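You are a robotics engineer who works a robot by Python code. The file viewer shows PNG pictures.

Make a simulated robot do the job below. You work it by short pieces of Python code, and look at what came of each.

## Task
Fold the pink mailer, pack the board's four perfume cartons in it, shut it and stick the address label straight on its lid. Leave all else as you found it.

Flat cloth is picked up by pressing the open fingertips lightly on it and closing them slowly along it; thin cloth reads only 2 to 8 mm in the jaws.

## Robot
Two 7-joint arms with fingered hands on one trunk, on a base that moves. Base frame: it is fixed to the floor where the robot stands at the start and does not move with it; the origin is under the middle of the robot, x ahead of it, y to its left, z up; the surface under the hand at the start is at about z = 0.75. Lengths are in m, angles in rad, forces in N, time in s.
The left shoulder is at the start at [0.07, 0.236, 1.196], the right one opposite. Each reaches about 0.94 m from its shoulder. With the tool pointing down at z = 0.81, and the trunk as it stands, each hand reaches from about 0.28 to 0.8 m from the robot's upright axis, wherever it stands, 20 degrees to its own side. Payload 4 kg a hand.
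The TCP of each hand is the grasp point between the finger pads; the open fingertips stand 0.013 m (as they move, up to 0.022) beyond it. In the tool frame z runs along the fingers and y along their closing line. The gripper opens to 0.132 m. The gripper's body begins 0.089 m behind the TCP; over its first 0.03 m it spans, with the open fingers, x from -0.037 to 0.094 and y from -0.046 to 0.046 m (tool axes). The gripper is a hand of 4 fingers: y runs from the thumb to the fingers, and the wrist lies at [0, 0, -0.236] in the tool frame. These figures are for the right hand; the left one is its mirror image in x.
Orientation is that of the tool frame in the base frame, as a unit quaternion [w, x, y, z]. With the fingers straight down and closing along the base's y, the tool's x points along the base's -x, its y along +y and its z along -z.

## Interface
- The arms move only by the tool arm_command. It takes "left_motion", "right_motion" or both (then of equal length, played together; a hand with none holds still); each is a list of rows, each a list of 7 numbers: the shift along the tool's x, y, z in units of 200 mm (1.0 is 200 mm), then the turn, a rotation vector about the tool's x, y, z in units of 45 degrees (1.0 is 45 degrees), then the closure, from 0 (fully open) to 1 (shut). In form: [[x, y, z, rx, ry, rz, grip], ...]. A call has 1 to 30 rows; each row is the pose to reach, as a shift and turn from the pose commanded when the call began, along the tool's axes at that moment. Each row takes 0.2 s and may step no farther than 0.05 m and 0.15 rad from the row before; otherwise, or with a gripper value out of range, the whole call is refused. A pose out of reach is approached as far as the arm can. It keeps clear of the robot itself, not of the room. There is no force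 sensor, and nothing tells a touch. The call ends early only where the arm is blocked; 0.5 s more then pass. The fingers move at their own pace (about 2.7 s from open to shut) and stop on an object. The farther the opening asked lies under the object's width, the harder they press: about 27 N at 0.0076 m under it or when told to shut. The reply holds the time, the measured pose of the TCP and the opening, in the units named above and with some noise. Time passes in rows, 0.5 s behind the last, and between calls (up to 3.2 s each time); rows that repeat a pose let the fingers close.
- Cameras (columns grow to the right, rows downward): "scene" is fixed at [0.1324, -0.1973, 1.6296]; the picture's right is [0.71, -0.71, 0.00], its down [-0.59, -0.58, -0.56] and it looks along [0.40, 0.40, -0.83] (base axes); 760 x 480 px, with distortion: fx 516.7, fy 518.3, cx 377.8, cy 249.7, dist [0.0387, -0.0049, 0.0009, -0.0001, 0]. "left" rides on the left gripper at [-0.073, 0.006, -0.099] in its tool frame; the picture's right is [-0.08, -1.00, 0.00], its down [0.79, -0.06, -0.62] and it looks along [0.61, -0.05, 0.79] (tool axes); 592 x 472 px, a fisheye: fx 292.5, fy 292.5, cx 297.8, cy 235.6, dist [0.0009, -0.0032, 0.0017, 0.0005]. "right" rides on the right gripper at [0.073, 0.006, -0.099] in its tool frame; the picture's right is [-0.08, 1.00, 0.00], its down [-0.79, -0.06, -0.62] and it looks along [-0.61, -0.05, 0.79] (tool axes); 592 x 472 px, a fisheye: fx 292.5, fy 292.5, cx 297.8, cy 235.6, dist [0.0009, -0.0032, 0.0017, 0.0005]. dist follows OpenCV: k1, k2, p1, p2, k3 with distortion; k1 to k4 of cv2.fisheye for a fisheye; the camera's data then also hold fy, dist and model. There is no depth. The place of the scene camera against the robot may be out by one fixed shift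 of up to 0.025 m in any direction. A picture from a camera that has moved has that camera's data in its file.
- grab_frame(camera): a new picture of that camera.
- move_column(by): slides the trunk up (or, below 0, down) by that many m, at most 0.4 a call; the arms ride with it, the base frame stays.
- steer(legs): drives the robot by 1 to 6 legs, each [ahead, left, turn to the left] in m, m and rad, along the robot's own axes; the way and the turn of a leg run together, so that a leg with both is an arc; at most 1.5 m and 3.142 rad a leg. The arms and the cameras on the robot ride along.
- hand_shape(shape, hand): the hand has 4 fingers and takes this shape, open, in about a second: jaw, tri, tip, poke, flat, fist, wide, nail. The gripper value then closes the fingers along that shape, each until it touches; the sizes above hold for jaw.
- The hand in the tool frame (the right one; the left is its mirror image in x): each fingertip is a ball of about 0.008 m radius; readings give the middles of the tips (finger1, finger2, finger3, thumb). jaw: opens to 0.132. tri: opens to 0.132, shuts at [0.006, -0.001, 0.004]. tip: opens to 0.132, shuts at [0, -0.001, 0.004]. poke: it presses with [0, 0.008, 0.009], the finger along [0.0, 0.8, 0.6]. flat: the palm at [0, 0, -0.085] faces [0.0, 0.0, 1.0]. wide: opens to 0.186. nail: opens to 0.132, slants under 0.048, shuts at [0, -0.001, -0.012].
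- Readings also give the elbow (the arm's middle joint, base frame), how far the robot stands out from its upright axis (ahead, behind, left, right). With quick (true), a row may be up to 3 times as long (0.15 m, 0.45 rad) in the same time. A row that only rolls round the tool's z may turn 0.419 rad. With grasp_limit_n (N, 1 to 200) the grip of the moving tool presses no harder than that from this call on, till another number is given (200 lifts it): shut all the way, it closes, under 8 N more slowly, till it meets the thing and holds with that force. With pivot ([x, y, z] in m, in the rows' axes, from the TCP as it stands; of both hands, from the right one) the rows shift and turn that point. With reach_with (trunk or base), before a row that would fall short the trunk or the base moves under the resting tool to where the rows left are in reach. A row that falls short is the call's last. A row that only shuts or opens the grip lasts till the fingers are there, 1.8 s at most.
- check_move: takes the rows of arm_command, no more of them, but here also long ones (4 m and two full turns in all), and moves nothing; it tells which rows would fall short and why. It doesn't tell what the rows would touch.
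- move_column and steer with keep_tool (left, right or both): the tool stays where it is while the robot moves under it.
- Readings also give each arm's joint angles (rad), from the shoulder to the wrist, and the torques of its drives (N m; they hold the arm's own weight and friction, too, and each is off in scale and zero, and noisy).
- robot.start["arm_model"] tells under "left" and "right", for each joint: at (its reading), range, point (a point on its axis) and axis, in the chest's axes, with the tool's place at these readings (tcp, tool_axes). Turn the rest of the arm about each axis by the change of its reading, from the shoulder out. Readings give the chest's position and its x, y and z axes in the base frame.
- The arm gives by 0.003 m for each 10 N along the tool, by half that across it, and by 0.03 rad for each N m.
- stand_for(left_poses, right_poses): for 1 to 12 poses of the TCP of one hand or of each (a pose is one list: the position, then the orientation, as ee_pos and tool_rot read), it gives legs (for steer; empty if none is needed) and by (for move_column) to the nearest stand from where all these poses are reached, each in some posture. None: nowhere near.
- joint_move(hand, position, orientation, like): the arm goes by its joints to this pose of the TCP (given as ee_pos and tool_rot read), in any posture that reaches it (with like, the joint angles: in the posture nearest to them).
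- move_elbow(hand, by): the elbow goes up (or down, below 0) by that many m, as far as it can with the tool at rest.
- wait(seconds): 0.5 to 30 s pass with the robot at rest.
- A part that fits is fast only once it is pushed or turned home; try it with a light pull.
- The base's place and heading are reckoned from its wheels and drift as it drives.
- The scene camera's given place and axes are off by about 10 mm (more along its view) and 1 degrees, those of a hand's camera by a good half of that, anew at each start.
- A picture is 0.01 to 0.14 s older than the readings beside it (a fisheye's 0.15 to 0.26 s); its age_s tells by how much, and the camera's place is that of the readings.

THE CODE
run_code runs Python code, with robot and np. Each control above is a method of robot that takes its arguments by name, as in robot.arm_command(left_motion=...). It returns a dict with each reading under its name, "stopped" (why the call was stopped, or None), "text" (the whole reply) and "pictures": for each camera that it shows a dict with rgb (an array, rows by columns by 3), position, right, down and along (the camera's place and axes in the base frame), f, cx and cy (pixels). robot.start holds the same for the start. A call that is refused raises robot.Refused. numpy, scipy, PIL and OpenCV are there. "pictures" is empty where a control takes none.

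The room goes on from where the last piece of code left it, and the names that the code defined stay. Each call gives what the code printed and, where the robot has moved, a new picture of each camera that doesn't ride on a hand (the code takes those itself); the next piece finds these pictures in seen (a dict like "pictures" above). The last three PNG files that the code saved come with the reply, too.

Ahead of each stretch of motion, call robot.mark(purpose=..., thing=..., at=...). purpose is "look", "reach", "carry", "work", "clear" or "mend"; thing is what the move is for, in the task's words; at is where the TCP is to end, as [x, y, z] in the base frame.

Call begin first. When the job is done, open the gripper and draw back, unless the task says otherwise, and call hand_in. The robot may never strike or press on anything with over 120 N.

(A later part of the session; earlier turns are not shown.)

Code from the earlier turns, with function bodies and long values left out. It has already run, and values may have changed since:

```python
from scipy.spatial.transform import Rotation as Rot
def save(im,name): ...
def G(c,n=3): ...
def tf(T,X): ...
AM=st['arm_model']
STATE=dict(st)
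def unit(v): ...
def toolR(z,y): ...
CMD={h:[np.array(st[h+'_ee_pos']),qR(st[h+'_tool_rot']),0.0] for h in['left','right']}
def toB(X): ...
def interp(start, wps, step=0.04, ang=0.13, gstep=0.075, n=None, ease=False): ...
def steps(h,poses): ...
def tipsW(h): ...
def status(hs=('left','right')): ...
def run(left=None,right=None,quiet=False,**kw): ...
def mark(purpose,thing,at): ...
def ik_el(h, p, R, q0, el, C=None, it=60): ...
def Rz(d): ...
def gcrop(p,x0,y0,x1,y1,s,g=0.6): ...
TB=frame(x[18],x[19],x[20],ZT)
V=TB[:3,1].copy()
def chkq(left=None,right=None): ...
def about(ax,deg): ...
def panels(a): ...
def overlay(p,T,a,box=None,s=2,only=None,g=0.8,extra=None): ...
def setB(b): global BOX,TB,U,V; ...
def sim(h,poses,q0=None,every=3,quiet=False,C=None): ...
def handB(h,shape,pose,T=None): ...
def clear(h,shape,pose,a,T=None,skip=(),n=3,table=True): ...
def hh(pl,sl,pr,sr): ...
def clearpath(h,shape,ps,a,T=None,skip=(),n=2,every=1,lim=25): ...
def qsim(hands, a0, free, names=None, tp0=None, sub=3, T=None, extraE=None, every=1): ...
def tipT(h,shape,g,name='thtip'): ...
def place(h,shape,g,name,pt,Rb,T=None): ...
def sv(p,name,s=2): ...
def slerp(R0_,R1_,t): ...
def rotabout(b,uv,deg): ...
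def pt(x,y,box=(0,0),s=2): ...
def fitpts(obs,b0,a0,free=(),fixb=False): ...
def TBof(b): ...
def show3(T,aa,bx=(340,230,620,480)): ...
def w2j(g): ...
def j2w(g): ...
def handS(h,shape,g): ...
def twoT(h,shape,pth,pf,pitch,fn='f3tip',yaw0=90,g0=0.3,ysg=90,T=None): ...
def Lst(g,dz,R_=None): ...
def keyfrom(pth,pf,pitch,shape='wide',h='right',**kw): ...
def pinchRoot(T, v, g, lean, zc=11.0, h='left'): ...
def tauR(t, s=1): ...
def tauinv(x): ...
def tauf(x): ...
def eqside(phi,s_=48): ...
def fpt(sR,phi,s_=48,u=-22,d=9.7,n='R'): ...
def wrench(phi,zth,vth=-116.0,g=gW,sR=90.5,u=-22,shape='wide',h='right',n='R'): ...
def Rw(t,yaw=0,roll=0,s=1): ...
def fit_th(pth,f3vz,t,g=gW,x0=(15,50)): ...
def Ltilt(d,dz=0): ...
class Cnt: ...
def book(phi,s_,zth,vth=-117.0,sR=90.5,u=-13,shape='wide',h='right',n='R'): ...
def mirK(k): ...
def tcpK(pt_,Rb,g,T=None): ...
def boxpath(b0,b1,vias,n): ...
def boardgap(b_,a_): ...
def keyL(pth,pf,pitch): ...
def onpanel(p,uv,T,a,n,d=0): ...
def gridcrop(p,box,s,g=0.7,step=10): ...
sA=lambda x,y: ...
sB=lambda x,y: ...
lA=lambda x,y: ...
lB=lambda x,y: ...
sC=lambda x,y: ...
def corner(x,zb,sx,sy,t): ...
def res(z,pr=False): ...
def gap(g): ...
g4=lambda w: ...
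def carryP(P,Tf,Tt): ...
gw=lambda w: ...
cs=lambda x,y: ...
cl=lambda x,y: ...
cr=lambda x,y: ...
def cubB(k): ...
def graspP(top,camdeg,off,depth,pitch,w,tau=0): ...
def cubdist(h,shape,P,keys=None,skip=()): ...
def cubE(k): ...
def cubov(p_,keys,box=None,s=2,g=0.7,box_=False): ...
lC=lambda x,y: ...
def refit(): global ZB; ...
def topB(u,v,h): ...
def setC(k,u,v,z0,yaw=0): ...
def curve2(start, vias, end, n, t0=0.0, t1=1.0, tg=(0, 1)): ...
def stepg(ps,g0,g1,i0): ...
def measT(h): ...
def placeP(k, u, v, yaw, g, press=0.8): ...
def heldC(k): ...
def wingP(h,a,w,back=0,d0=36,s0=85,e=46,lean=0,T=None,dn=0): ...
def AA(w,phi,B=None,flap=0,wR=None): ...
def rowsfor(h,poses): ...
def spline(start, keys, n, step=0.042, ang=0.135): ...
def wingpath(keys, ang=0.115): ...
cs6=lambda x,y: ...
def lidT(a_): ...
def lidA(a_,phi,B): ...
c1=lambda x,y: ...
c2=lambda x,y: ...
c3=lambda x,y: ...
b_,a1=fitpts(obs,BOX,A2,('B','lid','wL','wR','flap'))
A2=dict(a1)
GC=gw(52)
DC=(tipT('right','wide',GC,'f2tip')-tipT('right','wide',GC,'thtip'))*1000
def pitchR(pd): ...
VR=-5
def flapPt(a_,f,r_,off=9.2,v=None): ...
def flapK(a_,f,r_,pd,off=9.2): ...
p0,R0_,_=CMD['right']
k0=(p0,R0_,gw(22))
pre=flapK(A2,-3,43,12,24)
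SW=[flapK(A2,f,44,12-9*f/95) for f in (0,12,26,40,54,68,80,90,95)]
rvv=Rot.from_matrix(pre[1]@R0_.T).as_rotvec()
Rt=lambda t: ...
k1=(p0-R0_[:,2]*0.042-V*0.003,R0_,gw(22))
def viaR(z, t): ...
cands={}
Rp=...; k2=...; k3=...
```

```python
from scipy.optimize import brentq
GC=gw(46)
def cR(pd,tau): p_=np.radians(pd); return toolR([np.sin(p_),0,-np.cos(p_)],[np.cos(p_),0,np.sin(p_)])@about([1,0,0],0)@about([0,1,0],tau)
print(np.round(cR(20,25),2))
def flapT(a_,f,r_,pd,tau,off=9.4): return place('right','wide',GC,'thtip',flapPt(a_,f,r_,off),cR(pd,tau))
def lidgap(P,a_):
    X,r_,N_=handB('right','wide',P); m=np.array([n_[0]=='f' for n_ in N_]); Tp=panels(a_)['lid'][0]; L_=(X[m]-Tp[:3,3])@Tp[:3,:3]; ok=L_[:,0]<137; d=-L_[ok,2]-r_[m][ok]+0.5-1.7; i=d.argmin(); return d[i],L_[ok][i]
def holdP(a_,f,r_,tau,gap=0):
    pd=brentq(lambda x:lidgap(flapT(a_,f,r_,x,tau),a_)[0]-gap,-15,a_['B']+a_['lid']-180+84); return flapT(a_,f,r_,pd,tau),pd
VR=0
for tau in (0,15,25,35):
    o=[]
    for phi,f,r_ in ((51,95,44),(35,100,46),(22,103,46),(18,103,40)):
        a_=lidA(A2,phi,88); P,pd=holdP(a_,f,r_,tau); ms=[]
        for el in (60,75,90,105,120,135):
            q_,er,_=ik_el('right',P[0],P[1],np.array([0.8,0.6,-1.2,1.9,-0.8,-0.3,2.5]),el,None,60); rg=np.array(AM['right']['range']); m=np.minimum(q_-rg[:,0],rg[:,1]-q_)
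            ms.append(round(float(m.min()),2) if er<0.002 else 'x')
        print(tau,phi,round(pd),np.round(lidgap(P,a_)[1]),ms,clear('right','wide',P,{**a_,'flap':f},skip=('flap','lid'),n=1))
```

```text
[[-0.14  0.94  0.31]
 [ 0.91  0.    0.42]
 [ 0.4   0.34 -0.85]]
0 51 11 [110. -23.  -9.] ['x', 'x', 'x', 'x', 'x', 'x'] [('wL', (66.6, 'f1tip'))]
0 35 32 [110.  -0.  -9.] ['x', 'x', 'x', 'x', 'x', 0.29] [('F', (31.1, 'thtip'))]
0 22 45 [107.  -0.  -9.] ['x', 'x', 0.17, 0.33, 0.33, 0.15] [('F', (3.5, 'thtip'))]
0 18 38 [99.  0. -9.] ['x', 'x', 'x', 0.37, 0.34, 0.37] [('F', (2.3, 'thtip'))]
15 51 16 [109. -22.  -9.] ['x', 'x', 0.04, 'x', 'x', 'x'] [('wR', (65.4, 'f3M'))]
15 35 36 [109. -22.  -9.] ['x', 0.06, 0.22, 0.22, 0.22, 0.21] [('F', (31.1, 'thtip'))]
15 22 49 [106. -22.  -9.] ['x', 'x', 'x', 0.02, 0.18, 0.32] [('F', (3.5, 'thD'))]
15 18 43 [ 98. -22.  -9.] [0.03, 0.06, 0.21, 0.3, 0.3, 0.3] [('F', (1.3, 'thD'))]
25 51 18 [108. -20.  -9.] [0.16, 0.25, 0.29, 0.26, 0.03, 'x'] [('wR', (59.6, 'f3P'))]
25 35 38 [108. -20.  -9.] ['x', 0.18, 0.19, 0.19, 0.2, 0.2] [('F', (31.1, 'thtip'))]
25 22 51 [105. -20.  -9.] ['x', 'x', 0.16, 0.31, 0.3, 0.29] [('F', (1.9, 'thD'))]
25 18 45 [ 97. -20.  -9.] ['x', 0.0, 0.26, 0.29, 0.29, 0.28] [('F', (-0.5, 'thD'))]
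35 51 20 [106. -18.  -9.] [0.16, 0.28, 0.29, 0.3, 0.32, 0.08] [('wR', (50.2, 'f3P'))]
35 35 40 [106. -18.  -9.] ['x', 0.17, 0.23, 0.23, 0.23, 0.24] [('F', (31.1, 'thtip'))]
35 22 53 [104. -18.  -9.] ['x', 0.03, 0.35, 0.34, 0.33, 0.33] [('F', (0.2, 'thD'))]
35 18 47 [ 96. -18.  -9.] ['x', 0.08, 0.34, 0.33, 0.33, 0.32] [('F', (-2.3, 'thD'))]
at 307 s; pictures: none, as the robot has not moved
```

```python
def plan(opn,tau,show=False):
    global GC
    GC=gw(opn); H0,pd0=holdP(A2,95,44,tau,4)
    pre=flapT(A2,-3,42,pd0+4,tau,24)
    SW=[flapT(A2,f,43+f/95,pd0+4*(1-f/95),tau) for f in (0,12,26,40,54,68,80,90,95)]
    CL=[holdP(lidA(A2,phi,88),f,r_,tau) for phi,f,r_ in ((43,98,45),(35,100,46),(28,102,46),(22,103,46),(18,103,40))]
    rvv=Rot.from_matrix(pre[1]@R0_.T).as_rotvec(); Rt=lambda t: Rot.from_rotvec(rvv*t).as_matrix()@R0_
    k2=(tf(TB,np.array((-62,-160,135))/1000),Rt(0.2),GC); k3=(tf(TB,np.array((-5,-160,215))/1000),Rt(0.65),GC); k4=(pre[0]+np.array([0.008,-0.055,0.008]),Rt(0.92),GC)
    Rp=[k0]+interp(k0,[((k0[0]+k1[0])/2,R0_,k0[2],1),(*k1,1)])+spline(k1,[k2,k3,k4,pre],0); Rp=Rp[:3]+stepg(Rp[3:],k0[2],GC,5)
    print('--',opn,tau,'pitch',round(pd0),[round(c[1]) for c in CL],len(Rp),np.round(steps('right',Rp),3),'F',[clear('right','wide',c[0],lidA(A2,ph,88),skip=('flap','lid'),n=1) for c,ph in zip(CL[-2:],(22,18))]); CL=[c[0] for c in CL]
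    clearpath('right','wide',Rp[3:],A2,lim=12,n=1); print(chkq(None,Rp+SW[2::3]+CL))
    if show: sim('right',Rp+SW+CL,every=3)
    return Rp,SW,CL
for opn,tau in((60,15),(60,25),(60,35),(46,25)): plan(opn,tau,(opn,tau)==(60,25))
```

```text
-- 60 15 pitch 4 [9, 18, 25, 31, 29] 17 [0.043 0.132] F [[('F', (3.5, 'thtip'))], [('F', (2.3, 'thtip'))]]
every row is in reach
-- 60 25 pitch 6 [11, 20, 27, 33, 31] 16 [0.043 0.135] F [[('F', (3.5, 'thtip'))], [('F', (1.0, 'thD'))]]
every row is in reach
0 [-0.08  0.63 -1.27  1.84  1.13  0.01  2.02] 0.0 elbow [ 0.05 -0.42  1.  ]
3 [-0.3   0.83 -1.09  2.03  0.97  0.07  1.95] 0.0 elbow [ 0.   -0.47  1.05]
6 [-0.21  1.26 -1.06  2.28  0.68 -0.14  1.98] 0.0 elbow [ 0.05 -0.56  1.16]
9 [ 0.12  1.49 -0.87  2.39 -0.   -0.28  2.3 ] 0.0 elbow [ 0.09 -0.58  1.25]
12 [ 0.58  1.14 -0.7   2.28 -1.01 -0.26  2.55] 0.0 elbow [ 0.18 -0.54  1.17]
15 [ 1.29  0.69 -1.34  2.08 -1.24 -0.22  2.79] 0.0 elbow [ 0.34 -0.43  1.22]
18 [ 1.3   0.72 -1.45  2.15 -1.16 -0.25  2.83] 0.0 elbow [ 0.34 -0.44  1.22]
21 [ 1.22  0.72 -1.46  2.12 -1.13 -0.28  2.77] 0.0 elbow [ 0.33 -0.44  1.2 ]
24 [ 1.16  0.7  -1.43  2.05 -1.13 -0.29  2.7 ] 0.0 elbow [ 0.33 -0.44  1.18]
27 [ 0.78  0.82 -1.42  2.22 -0.67 -0.83  2.17] 0.0 elbow [ 0.25 -0.47  1.12]
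29 [ 0.64  0.84 -1.41  2.21 -0.41 -0.88  1.87] 0.0 elbow [ 0.22 -0.47  1.1 ]
-- 60 35 pitch 8 [13, 22, 29, 35, 33] 16 [0.041 0.128] F [[('F', (2.5, 'thD'))], [('F', (-0.8, 'thD'))]]
every row is in reach
-- 46 25 pitch 26 [28, 38, 45, 51, 45] 16 [0.041 0.128] F [[('F', (1.9, 'thD'))], [('F', (-0.5, 'thD'))]]
  12 [('flap', 9.2, 'thM')]
every row is in reach
at 307 s; pictures: scene
```

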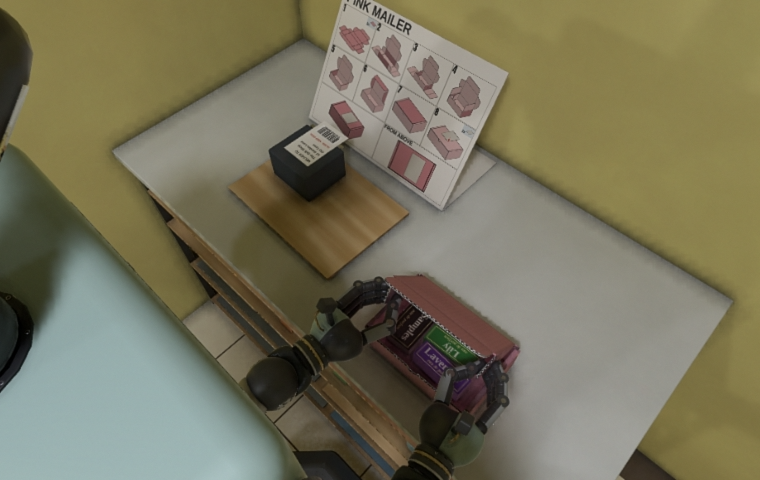

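```python
TAU=22; Rp,SW,CL=plan(58,TAU); clearpath('right','wide',Rp,A2,lim=22,n=1)
mark('reach','tuck flap of the pink mailer',Rp[-1][0])
r=run(right=Rp,grasp_limit_n=200); status(['left'])
pS=G('scene',2); pL=G('left',2); pR=G('right',2)
show3(TB,A2,(340,190,620,450))
```

```text
-- 58 22 pitch 8 [12, 22, 29, 35, 32] 17 [0.041 0.126] F [[('F', (3.5, 'thtip'))], [('F', (1.3, 'thD'))]]
every row is in reach
  0 [('wR', -1.1, 'f3tip')]
  1 [('wR', 5.2, 'f2tip')]
  2 [('rR', 9.0, 'f3tip')]
  3 [('wR', 14.7, 'thtip')]
  13 [('flap', 16.3, 'thtip')]
  14 [('flap', 21.8, 'thtip')]
  16 [('flap', 13.3, 'thtip')]
["right joints allow a turn about the tool's z of: [0.175, -5.934]"]
t 311.5
right B [ 18.4  -2.2 229.2] dev [ 0.6 -0.9  2.2] rot dev [-0.   0.1 -0.1] w 0.0566 g 0.696
   tips [[52.9, 20.9, 240.1], [55.3, -0.6, 231.3], [55.6, -22.1, 224.1], [-18.6, -1.7, 218.5]]
   q [1.269, 0.656, -1.293, 2.112, -1.344, -0.276, 2.852] tau [18.53, 1.22, 10.07, 1.58, 0.82, 0.04, -0.08]
left B [-14.8  97.  103.9] dev [ 0.4 -0.1 -0.1] rot dev [ 0.1 -0.1 -0. ] w 0.0 g 1.0
   tips [[-8.3, 101.4, 126.8], [-9.1, 101.3, 102.7], [-9.3, 102.5, 79.9], [-13.4, 85.5, 104.5]]
   q [-0.086, 0.429, -1.306, 1.766, 1.222, 0.014, 1.887] tau [1.46, -0.7, -1.09, 7.72, 0.01, 0.38, 0.07]
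at 312 s; pictures: scene, S.png, L.png, R.png
```

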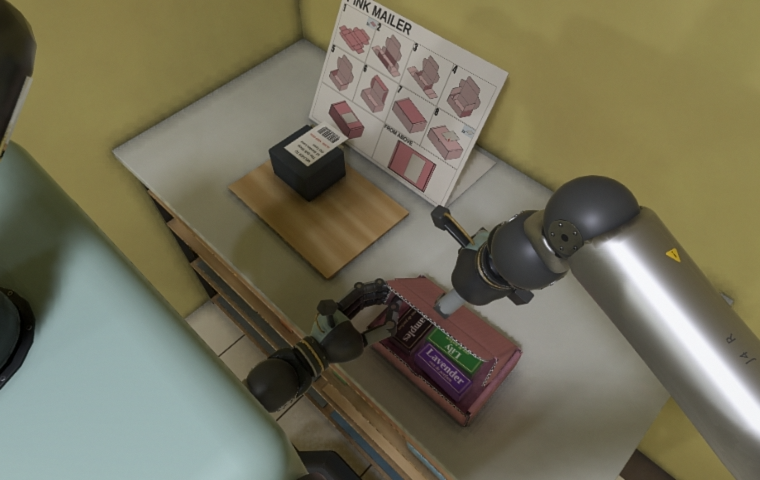

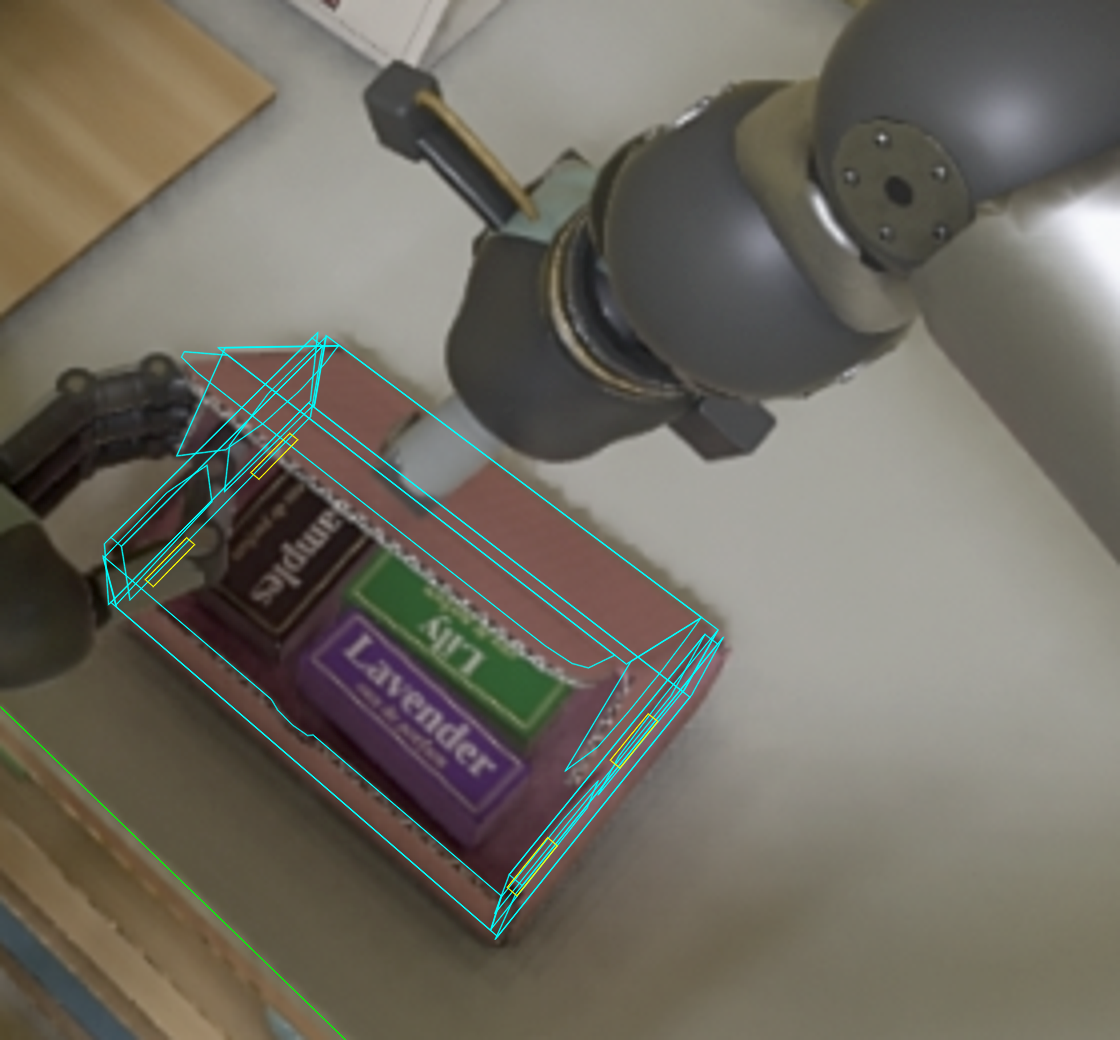

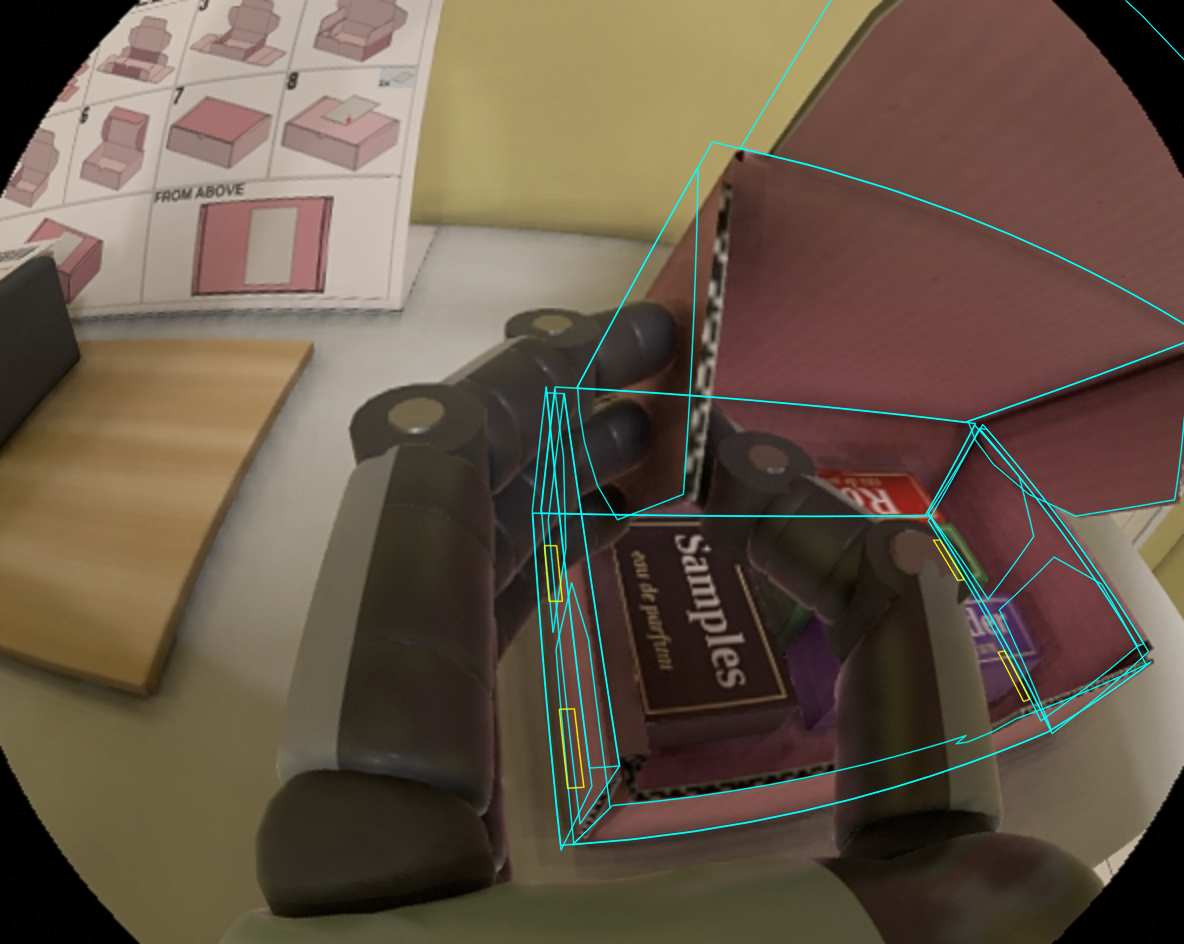

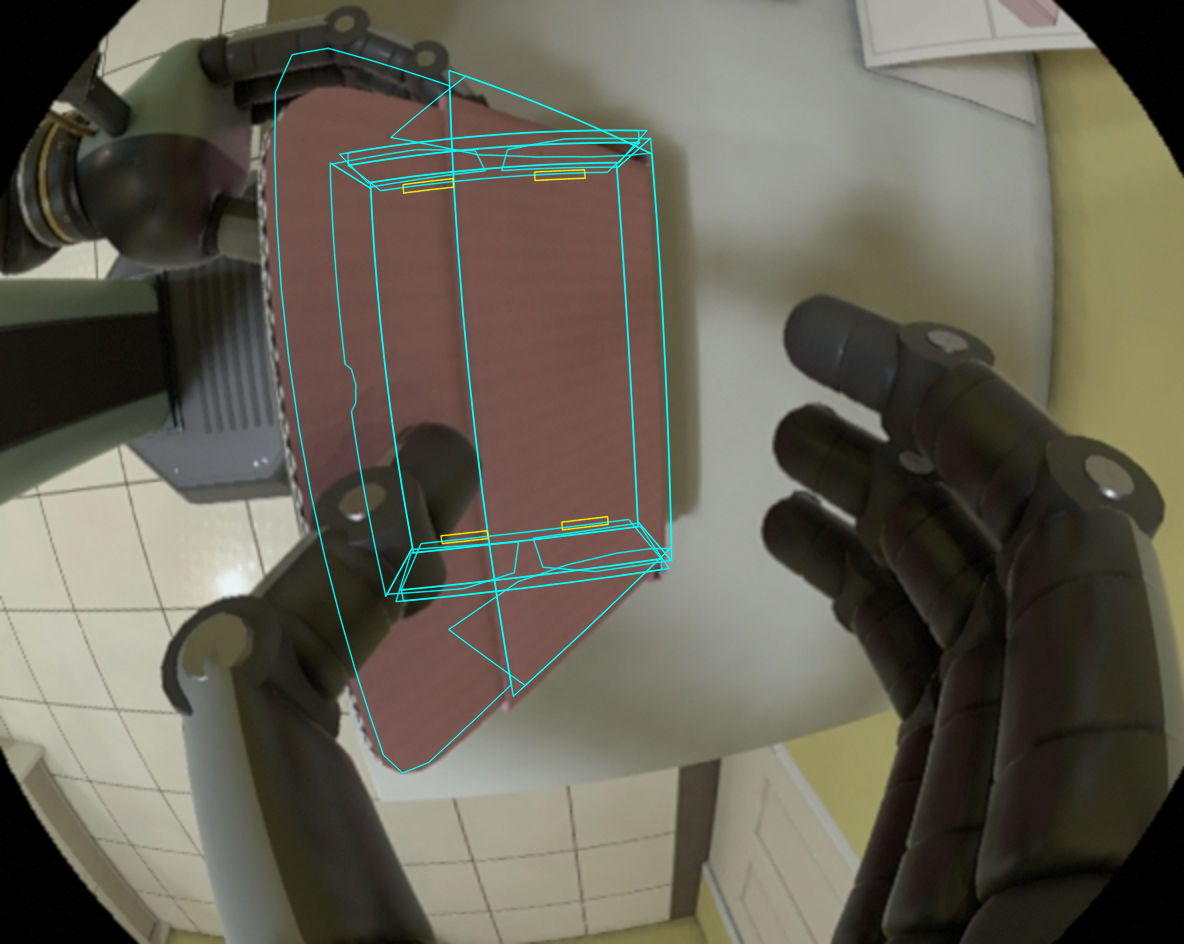

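```python
c4=lambda x,y:pt(x,y,(340,190),4)
obs=[(pR,cl(443,98),'lid',(135,97)),(pR,cl(506,708),'lid',(135,-97)),(pR,cl(645,162),'lid',(0,97)),(pR,cl(268,135),'flap',(57,72)),(pL,cl(742,157),'lid',(135,97)),(pL,cl(697,503),'wL',(53.5,-109.5)),(pL,cl(628,797),'F',(63.5,-105)),(pL,cl(1150,660),'F',(63.5,105)),(pL,cl(979,428),'lid',(2,-95.3,1.7)),
(pS,c4(503,908),'F',(63.5,105)),(pS,c4(628,675),'lid',(135,-97)),(pS,c4(575,782),'wR',(53.5,109.5)),(pS,c4(226,352),'lid',(135,97))]
b_,a1=fitpts(obs,BOX,A2,('lid','wL','wR','flap')); print(b_,{k:a1[k] for k in('B','lid','wL','wR','flap')},'phi',180-a1['B']-a1['lid'])
setB(b_); A2=dict(a1); VR=2
H0,pd0=holdP(A2,95,44,TAU,4)
SW=[flapT(A2,f,43+f/95,pd0+4*(1-f/95),TAU) for f in (0,12,26,40,54,68,80,90,95)]
print(steps('right',SW),hh([CMD['left']],'wide',SW,'wide'),clear('left','wide',(CMD['left'][0],CMD['left'][1],gw(3)),{**A2,'flap':97},skip=('wL','rL','sL','iL','eFL','eBL'),n=2)); c_=chkq(None,SW); print(c_); assert c_.startswith('every')
mark('work','tuck flap of the pink mailer',SW[-1][0])
r=run(right=SW); status(['left'])
pS=G('scene',2); pL=G('left',2); pR=G('right',2)
A3={**A2,'flap':95}; show3(TB,A3,(340,190,620,450))
```

```text
res [3.8 0.8 3.  0.8 1.1 0.4 1.9 3.5 2.4 1.3 1.5 1.4 1.9]
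[ 0.4473 -0.0357  0.9319] {'B': 86.9, 'lid': 42.7, 'wL': 89.1, 'wR': 86.8, 'flap': -3.3} phi 50.39999999999999
(np.float64(0.019333075461174087), np.float64(0.010322305878808908)) (51.8, 8, 'thP', 'thtip') [('flap', (7.3, 'thP')), ('lid', (17.8, 'f1tip'))]
every row is in reach
["right joints allow a turn about the tool's z of: [0.175, -5.934]"]
t 313.9
right B [-16.9  -1.1 154.3] dev [-2.  -1.8  2.4] rot dev [0.1 0.4 0.1] w 0.0598 g 0.696
   tips [[18.2, 22.1, 162.9], [20.1, 0.6, 153.9], [19.9, -20.9, 146.6], [-57.5, 0.5, 145.2]]
   q [1.171, 0.689, -1.431, 2.108, -1.194, -0.354, 2.787] tau [16.72, 1.95, 7.49, 0.66, 0.55, -0.67, -0.07]
left B [-14.1 101.1 103.2] dev [ 0.6 -0.6 -0.8] rot dev [ 0.2 -0.1  0. ] w 0.0 g 1.0
   tips [[-7.7, 105.5, 126.1], [-8.5, 105.4, 102.0], [-8.8, 107.5, 79.1], [-11.8, 91.0, 104.3]]
   q [-0.084, 0.431, -1.306, 1.77, 1.222, 0.01, 1.883] tau [3.37, -0.99, -0.29, 10.07, 0.92, 1.72, 0.13]
at 315 s; pictures: scene, S.png, L.png, R.png
```

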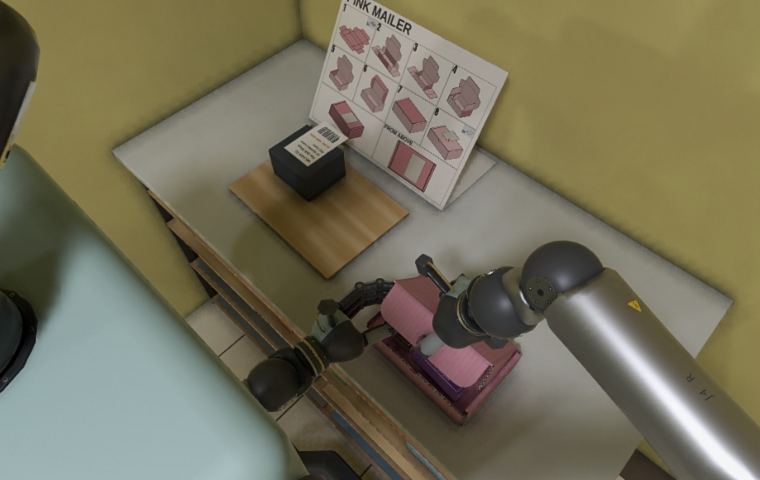

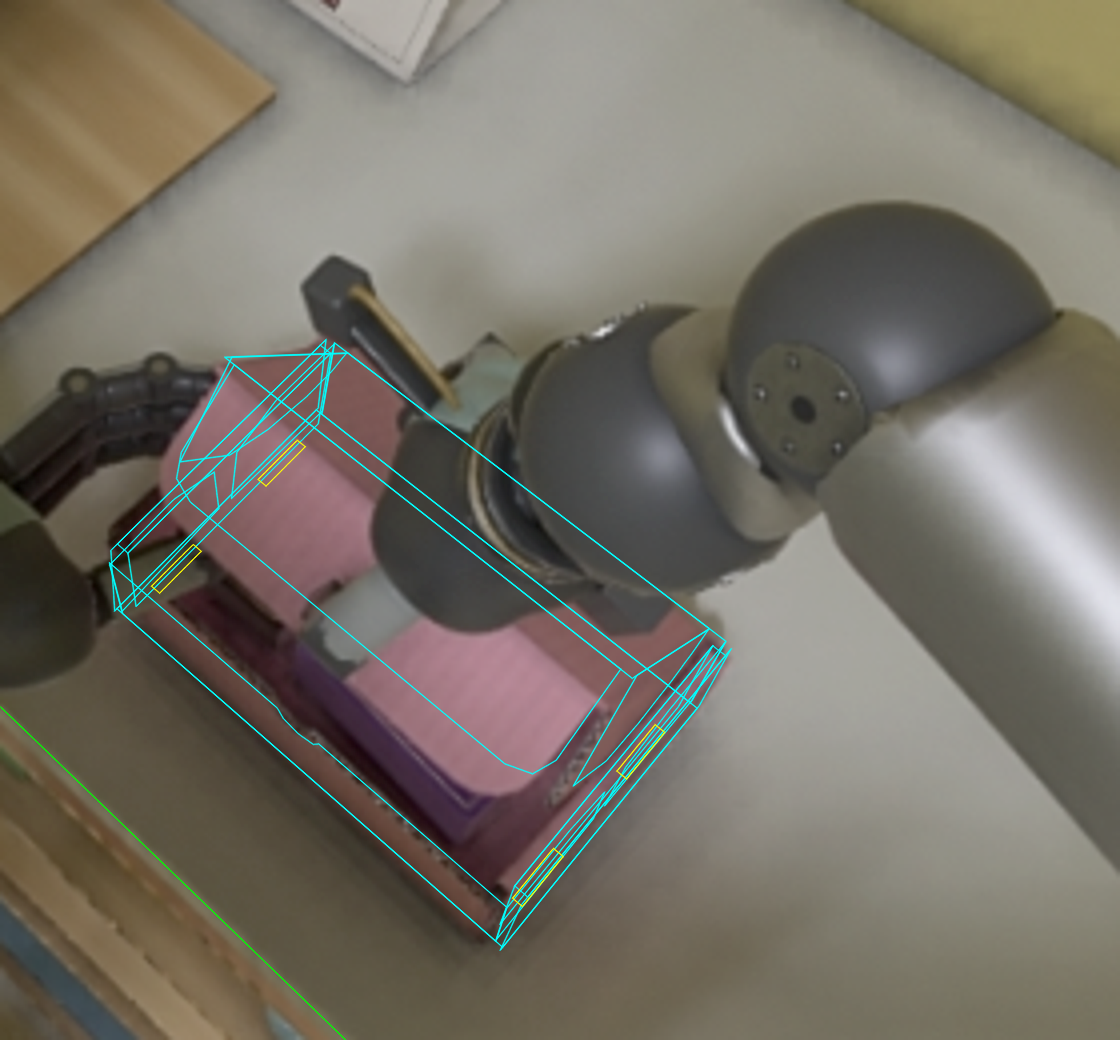

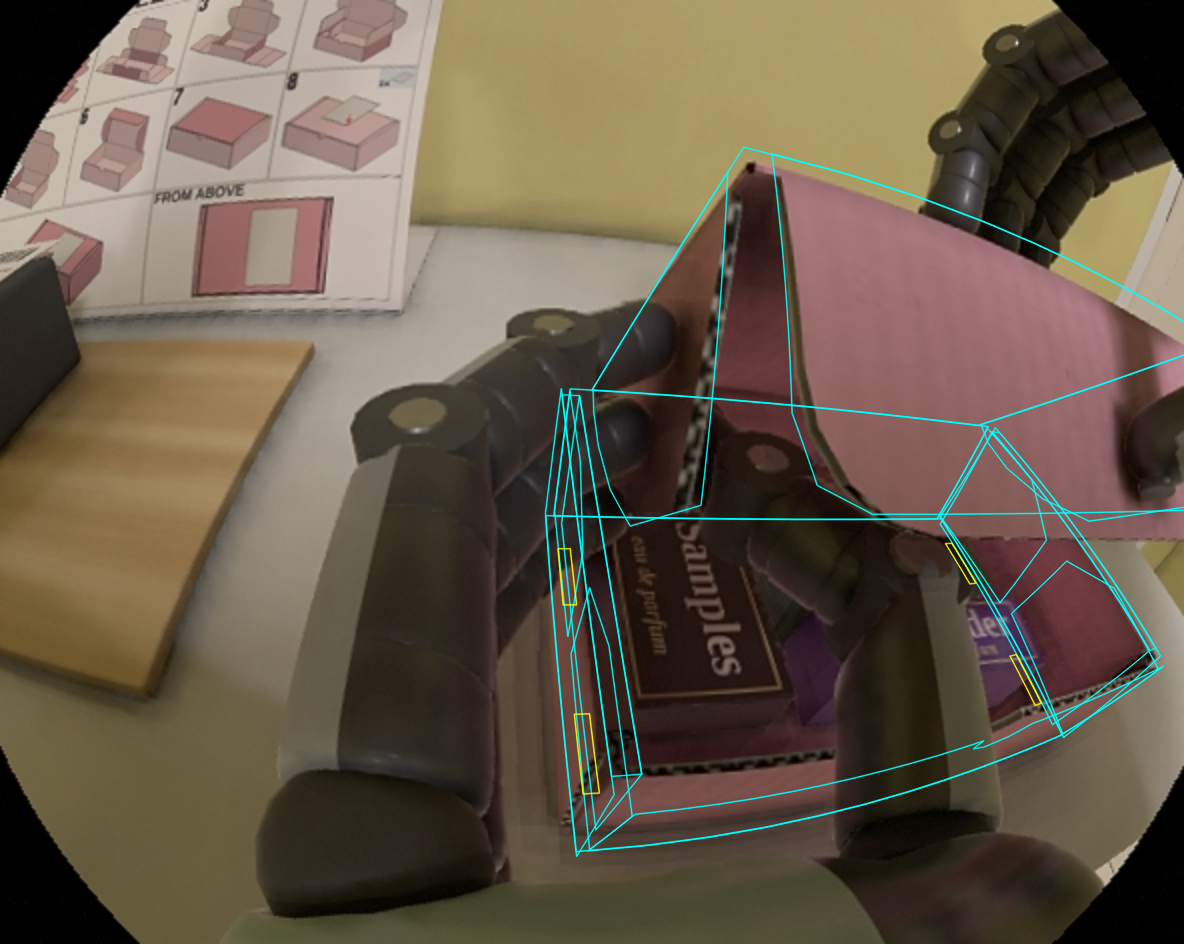

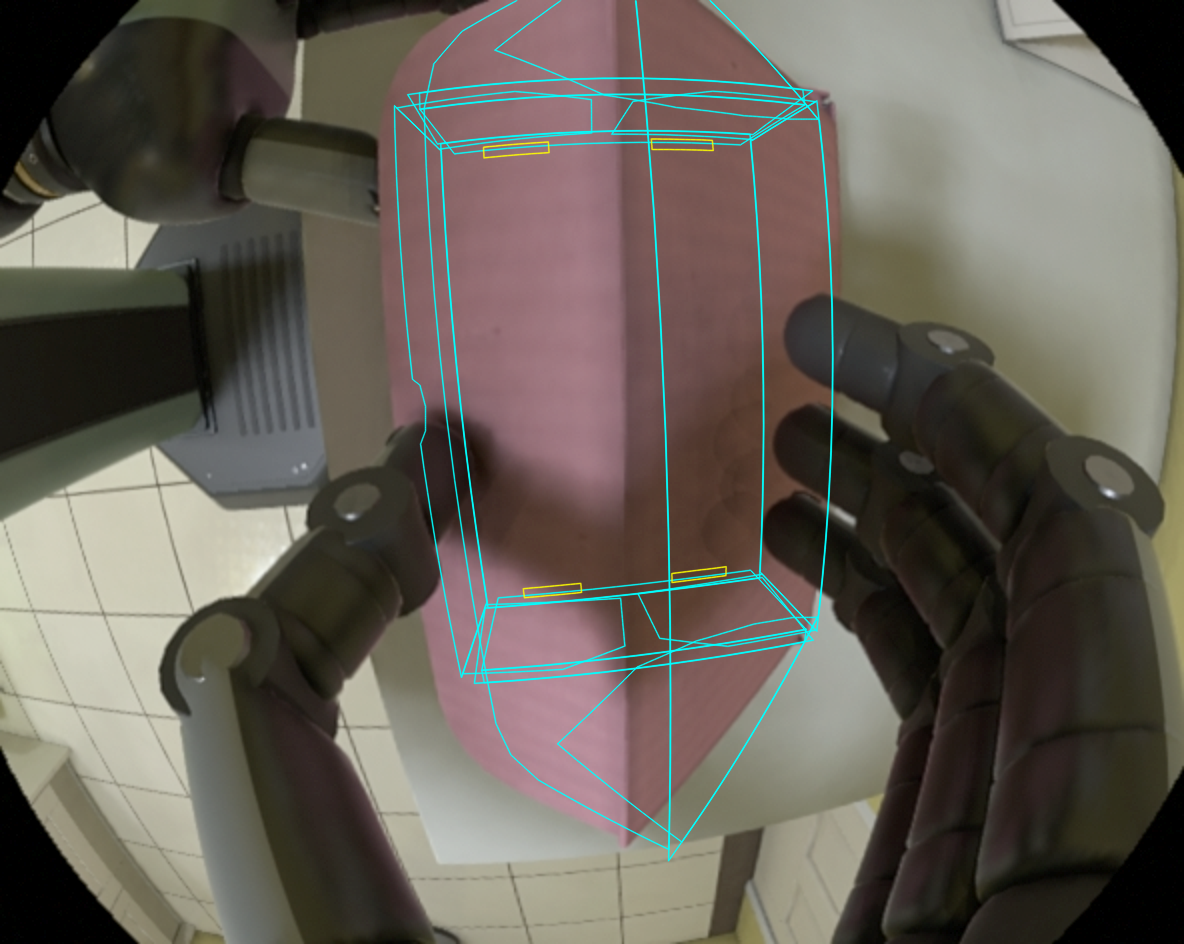

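```python
save(gcrop(pS,340,240,560,430,6,0.7),'/tmp/S.png'); pL=G('left',3); sv(pL,'/tmp/l.png')
obs=[(pL,cl(750,168),'lid',(135,97)),(pL,cl(683,515),'wL',(53.5,-109.5)),(pL,cl(618,772),'F',(63.5,-105)),(pL,cl(1160,660),'F',(63.5,105)),(pR,cl(627,848),'lid',(135,-97)),(pR,cl(828,100),'B',(62,105)),(pS,c4(488,907),'F',(63.5,105)),(pS,c4(608,708),'lid',(135,-97)),(pS,c4(550,803),'wR',(53.5,109.5)),(pS,c4(220,365),'lid',(135,97)),(pS,c4(487,795),'flap',(53,-87)),(pS,c4(160,480),'flap',(53,87))]
b_,a1=fitpts(obs,BOX,A3,('lid','wL','wR','flap')); print(b_,{k:a1[k] for k in('B','lid','wL','wR','flap')},'phi',180-a1['B']-a1['lid'])
T_=TBof(b_); save(overlay(pR,T_,a1,None,2),'/tmp/R.png')
for k in('flap','lid'):
    Tp=panels(a1)[k][0]; X=(tipsW('right')-T_[:3,3])@T_[:3,:3]*1000; print(k,np.round((X-Tp[:3,3])@Tp[:3,:3],1).tolist())
print(clear('left','wide',(np.array(STATE['left_ee_pos']),CMD['left'][1],gw(3)),a1,T_,skip=('wL',),n=4))
```

```text
res [4.1 1.4 2.7 5.6 0.9 4.4 2.  2.6 2.1 0.7 2.4 2.4]
[ 0.4491 -0.0354 -1.7755] {'B': 86.9, 'lid': 46.6, 'wL': 91.0, 'wR': 87.4, 'flap': 75.6} phi 46.49999999999999
flap [[-32.0, 22.5, 16.3], [-30.2, 1.1, 25.6], [-27.4, -20.3, 32.3], [41.8, -2.7, -4.6]]
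lid [[111.2, 22.5, -27.0], [102.7, 1.1, -22.9], [96.9, -20.3, -18.5], [149.8, -2.7, 39.3]]
[('rL', (4.9, 'f3tip')), ('sL', (6.1, 'f3tip')), ('iL', (6.5, 'f3tip')), ('eFL', (10.5, 'f3D'))]
at 315 s; pictures: S.png, l.png, R.png
```

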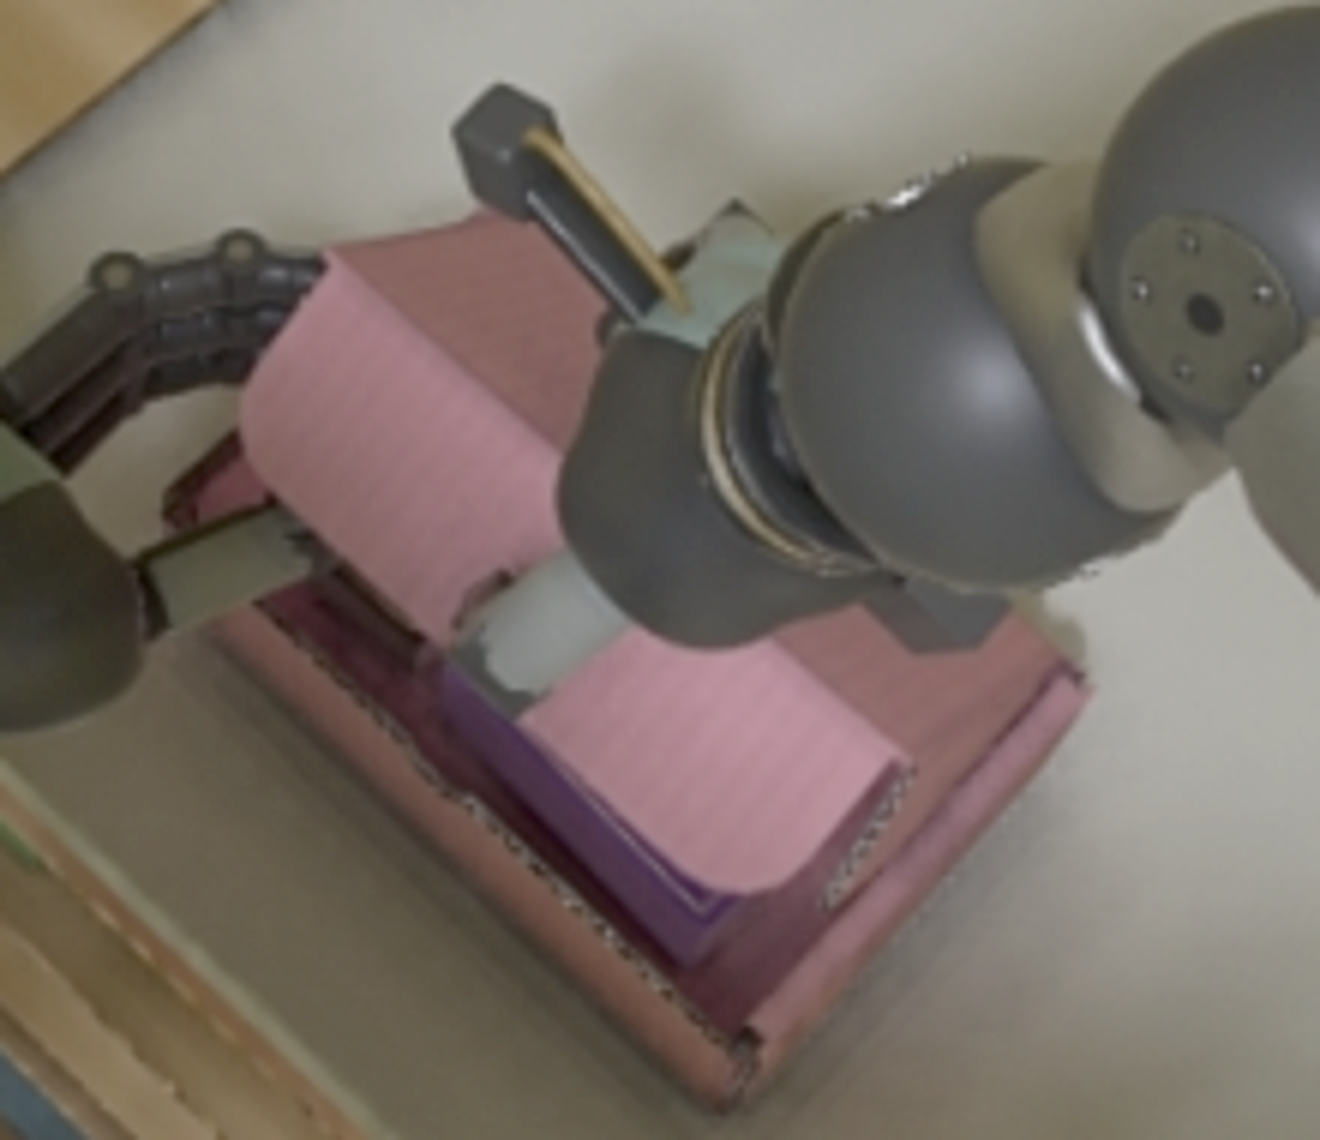

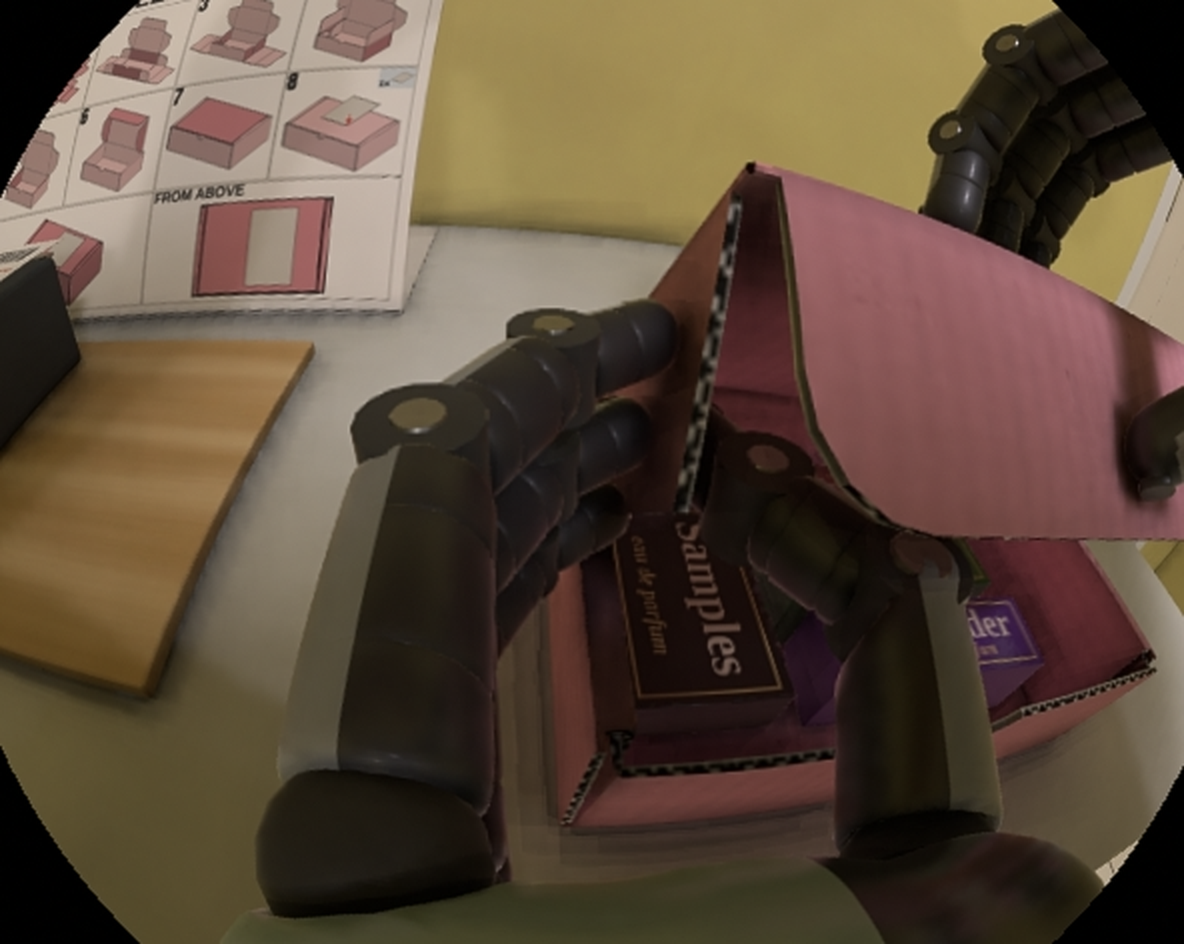

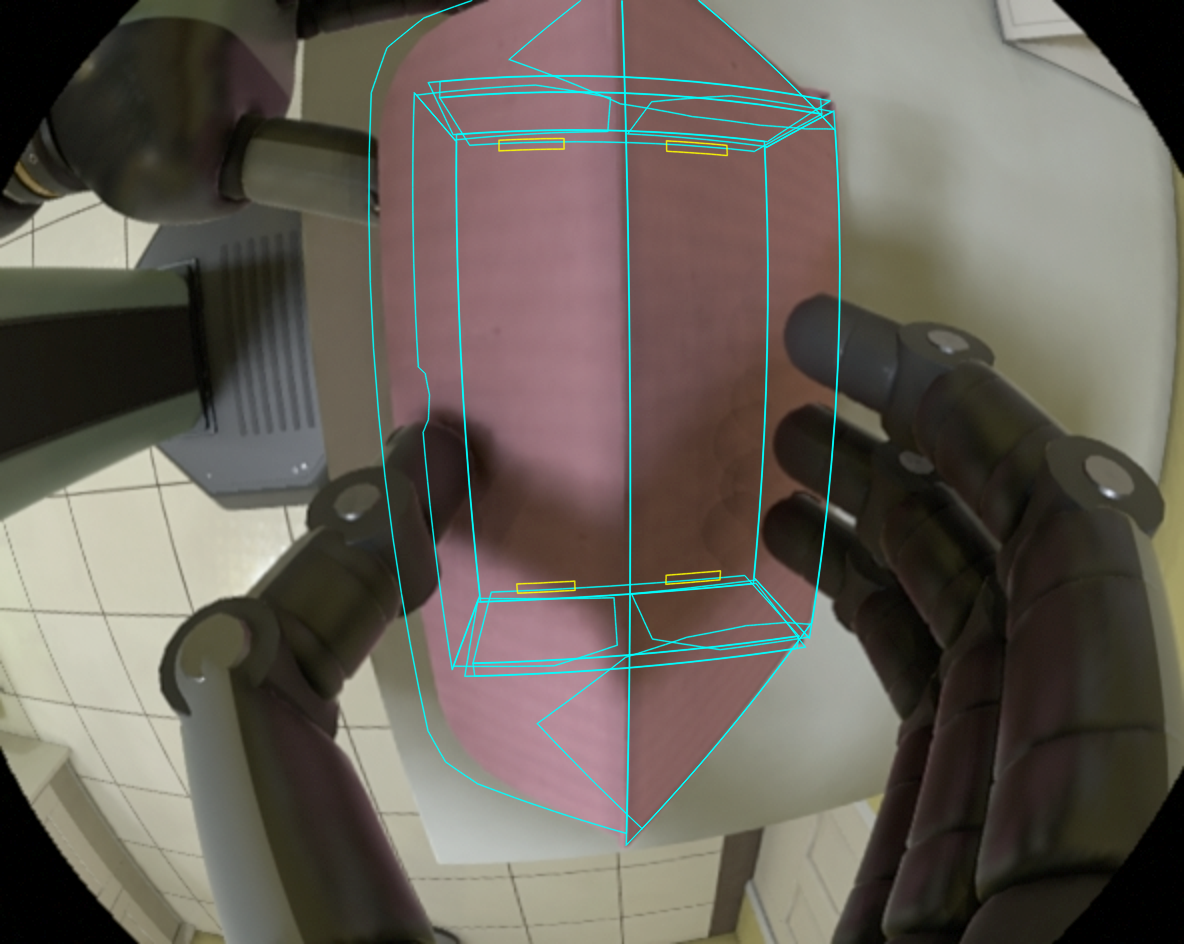

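```python
setB(b_); A3={**a1,'flap':82}; VR=0
H1,pd1=holdP(A3,92,45,TAU,1); print(pd1,np.round((H1[0]-CMD['right'][0])*1000,1))
Rp=interp(CMD['right'],[(*H1,3)])
p0,R0_,_=CMD['left']; go=gw(20)
Rr=R0_@about([0,0,1],6); th_=lambda R_:(R_@[0,-0.05,0])[2]
if th_(Rr)>th_(R0_): Rr=R0_@about([0,0,1],-6)
k0=(p0,R0_,go); k1=(p0-R0_[:,2]*0.024+[0,0,-0.002],Rr,go); k2=(p0-R0_[:,2]*0.055+[0,0.004,-0.004],Rr,go)
LS=tcpK((-85,185,125),Rz(-38)@TB[:3,:3].T@R0_@about([0,1,0],8),go); print(np.round(LS[1],2))
k3=(p0-R0_[:,2]*0.075+[0,0.03,0.0],Rz(-10)@R0_,go)
Lp=[k0,k1,k2]+spline(k2,[k3,LS],6)
for P in Lp: print(np.round(toB(P[0])),clear('left','wide',P,{**A3,'flap':88},n=3))
print(steps('left',Lp),chkq(Lp,[H1]))
```

```text
9.290075306883633 [-5.6 -0.7 -6.7]
[[-0.19  0.69  0.7 ]
 [ 0.07  0.72 -0.69]
 [-0.98 -0.08 -0.19]]
[-21. 100. 104.] [('flap', (2.8, 'thP')), ('wL', (5.9, 'thtip')), ('rL', (6.6, 'f3tip'))]
[-45. 102. 103.] [('wL', (4.3, 'thtip')), ('rL', (9.5, 'f3tip')), ('sL', (9.7, 'f3tip'))]
[-76. 108. 103.] [('sL', (13.3, 'f3tip')), ('rL', (13.9, 'f3tip')), ('F', (17.1, 'f3tip'))]
[-92. 126. 105.] [('sL', (29.9, 'f3tip')), ('F', (31.9, 'f3tip')), ('flap', (32.0, 'thtip'))]
[-97. 140. 109.] [('F', (43.3, 'thtip')), ('sL', (43.3, 'f3tip')), ('flap', (43.5, 'thtip'))]
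[-97. 154. 112.] [('F', (52.4, 'thtip')), ('sL', (53.0, 'thtip')), ('flap', (53.4, 'thtip'))]
[-96. 166. 116.] [('sL', (62.2, 'thtip')), ('F', (62.4, 'thtip')), ('flap', (63.1, 'thtip'))]
[-92. 176. 120.] [('sL', (71.0, 'thtip')), ('flap', (71.4, 'thtip')), ('F', (71.9, 'thtip'))]
[-85. 185. 125.] [('flap', (77.5, 'thtip')), ('sL', (78.7, 'thtip')), ('rL', (79.9, 'thtip'))]
(np.float64(0.03162761713381183), np.float64(0.11967068774028082)) every row is in reach
at 315 s; pictures: scene
```

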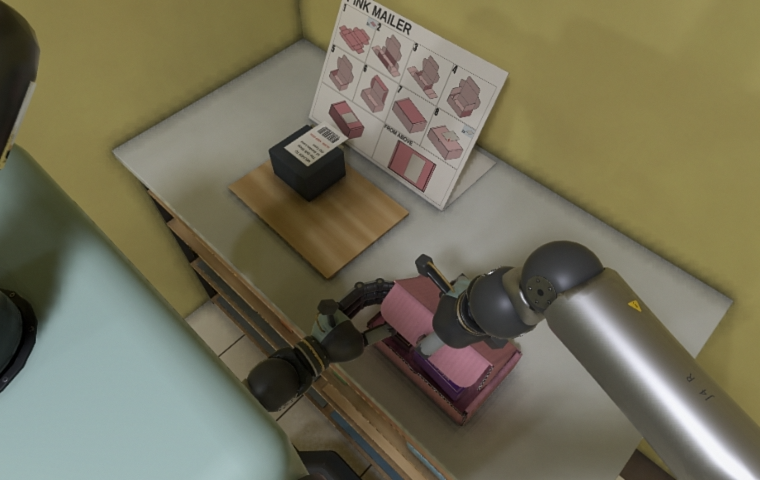

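```python
r=run(right=Rp,quiet=True)
mark('clear','left wing of the pink mailer',LS[0])
r=run(left=Lp); status(['right'])
pS=G('scene',2); pL=G('left',2); pR=G('right',2)
A3['flap']=86; show3(TB,A3,(340,190,620,450))
```

```text
["right joints allow a turn about the tool's z of: [0.175, -5.934]"]
["left joints allow a turn about the tool's z of: [5.236, -0.698]"]
t 319.1
left B [-84.3 185.1 123.8] dev [ 0.7  0.1 -1.2] rot dev [-0.2  0.2 -0. ] w 0.0178 g 0.902
   tips [[-64.2, 193.1, 143.5], [-68.2, 192.9, 120.5], [-72.8, 195.2, 98.5], [-94.5, 168.7, 125.1]]
   q [-0.063, 1.206, -1.234, 2.086, 0.597, 0.229, 2.248] tau [2.37, 9.32, 1.72, 6.47, 1.25, 0.67, -0.11]
right B [-25.3  -1.9 147.7] dev [-3.1 -0.7  2.5] rot dev [0.1 0.3 0.2] w 0.0562 g 0.696
   tips [[9.6, 21.3, 157.1], [11.6, -0.2, 148.1], [11.7, -21.6, 140.8], [-62.9, 0.1, 138.1]]
   q [1.141, 0.696, -1.445, 2.136, -1.171, -0.428, 2.822] tau [17.45, 2.13, 8.86, 0.45, 0.83, -0.54, -0.15]
at 319 s; pictures: scene, S.png, L.png, R.png
```

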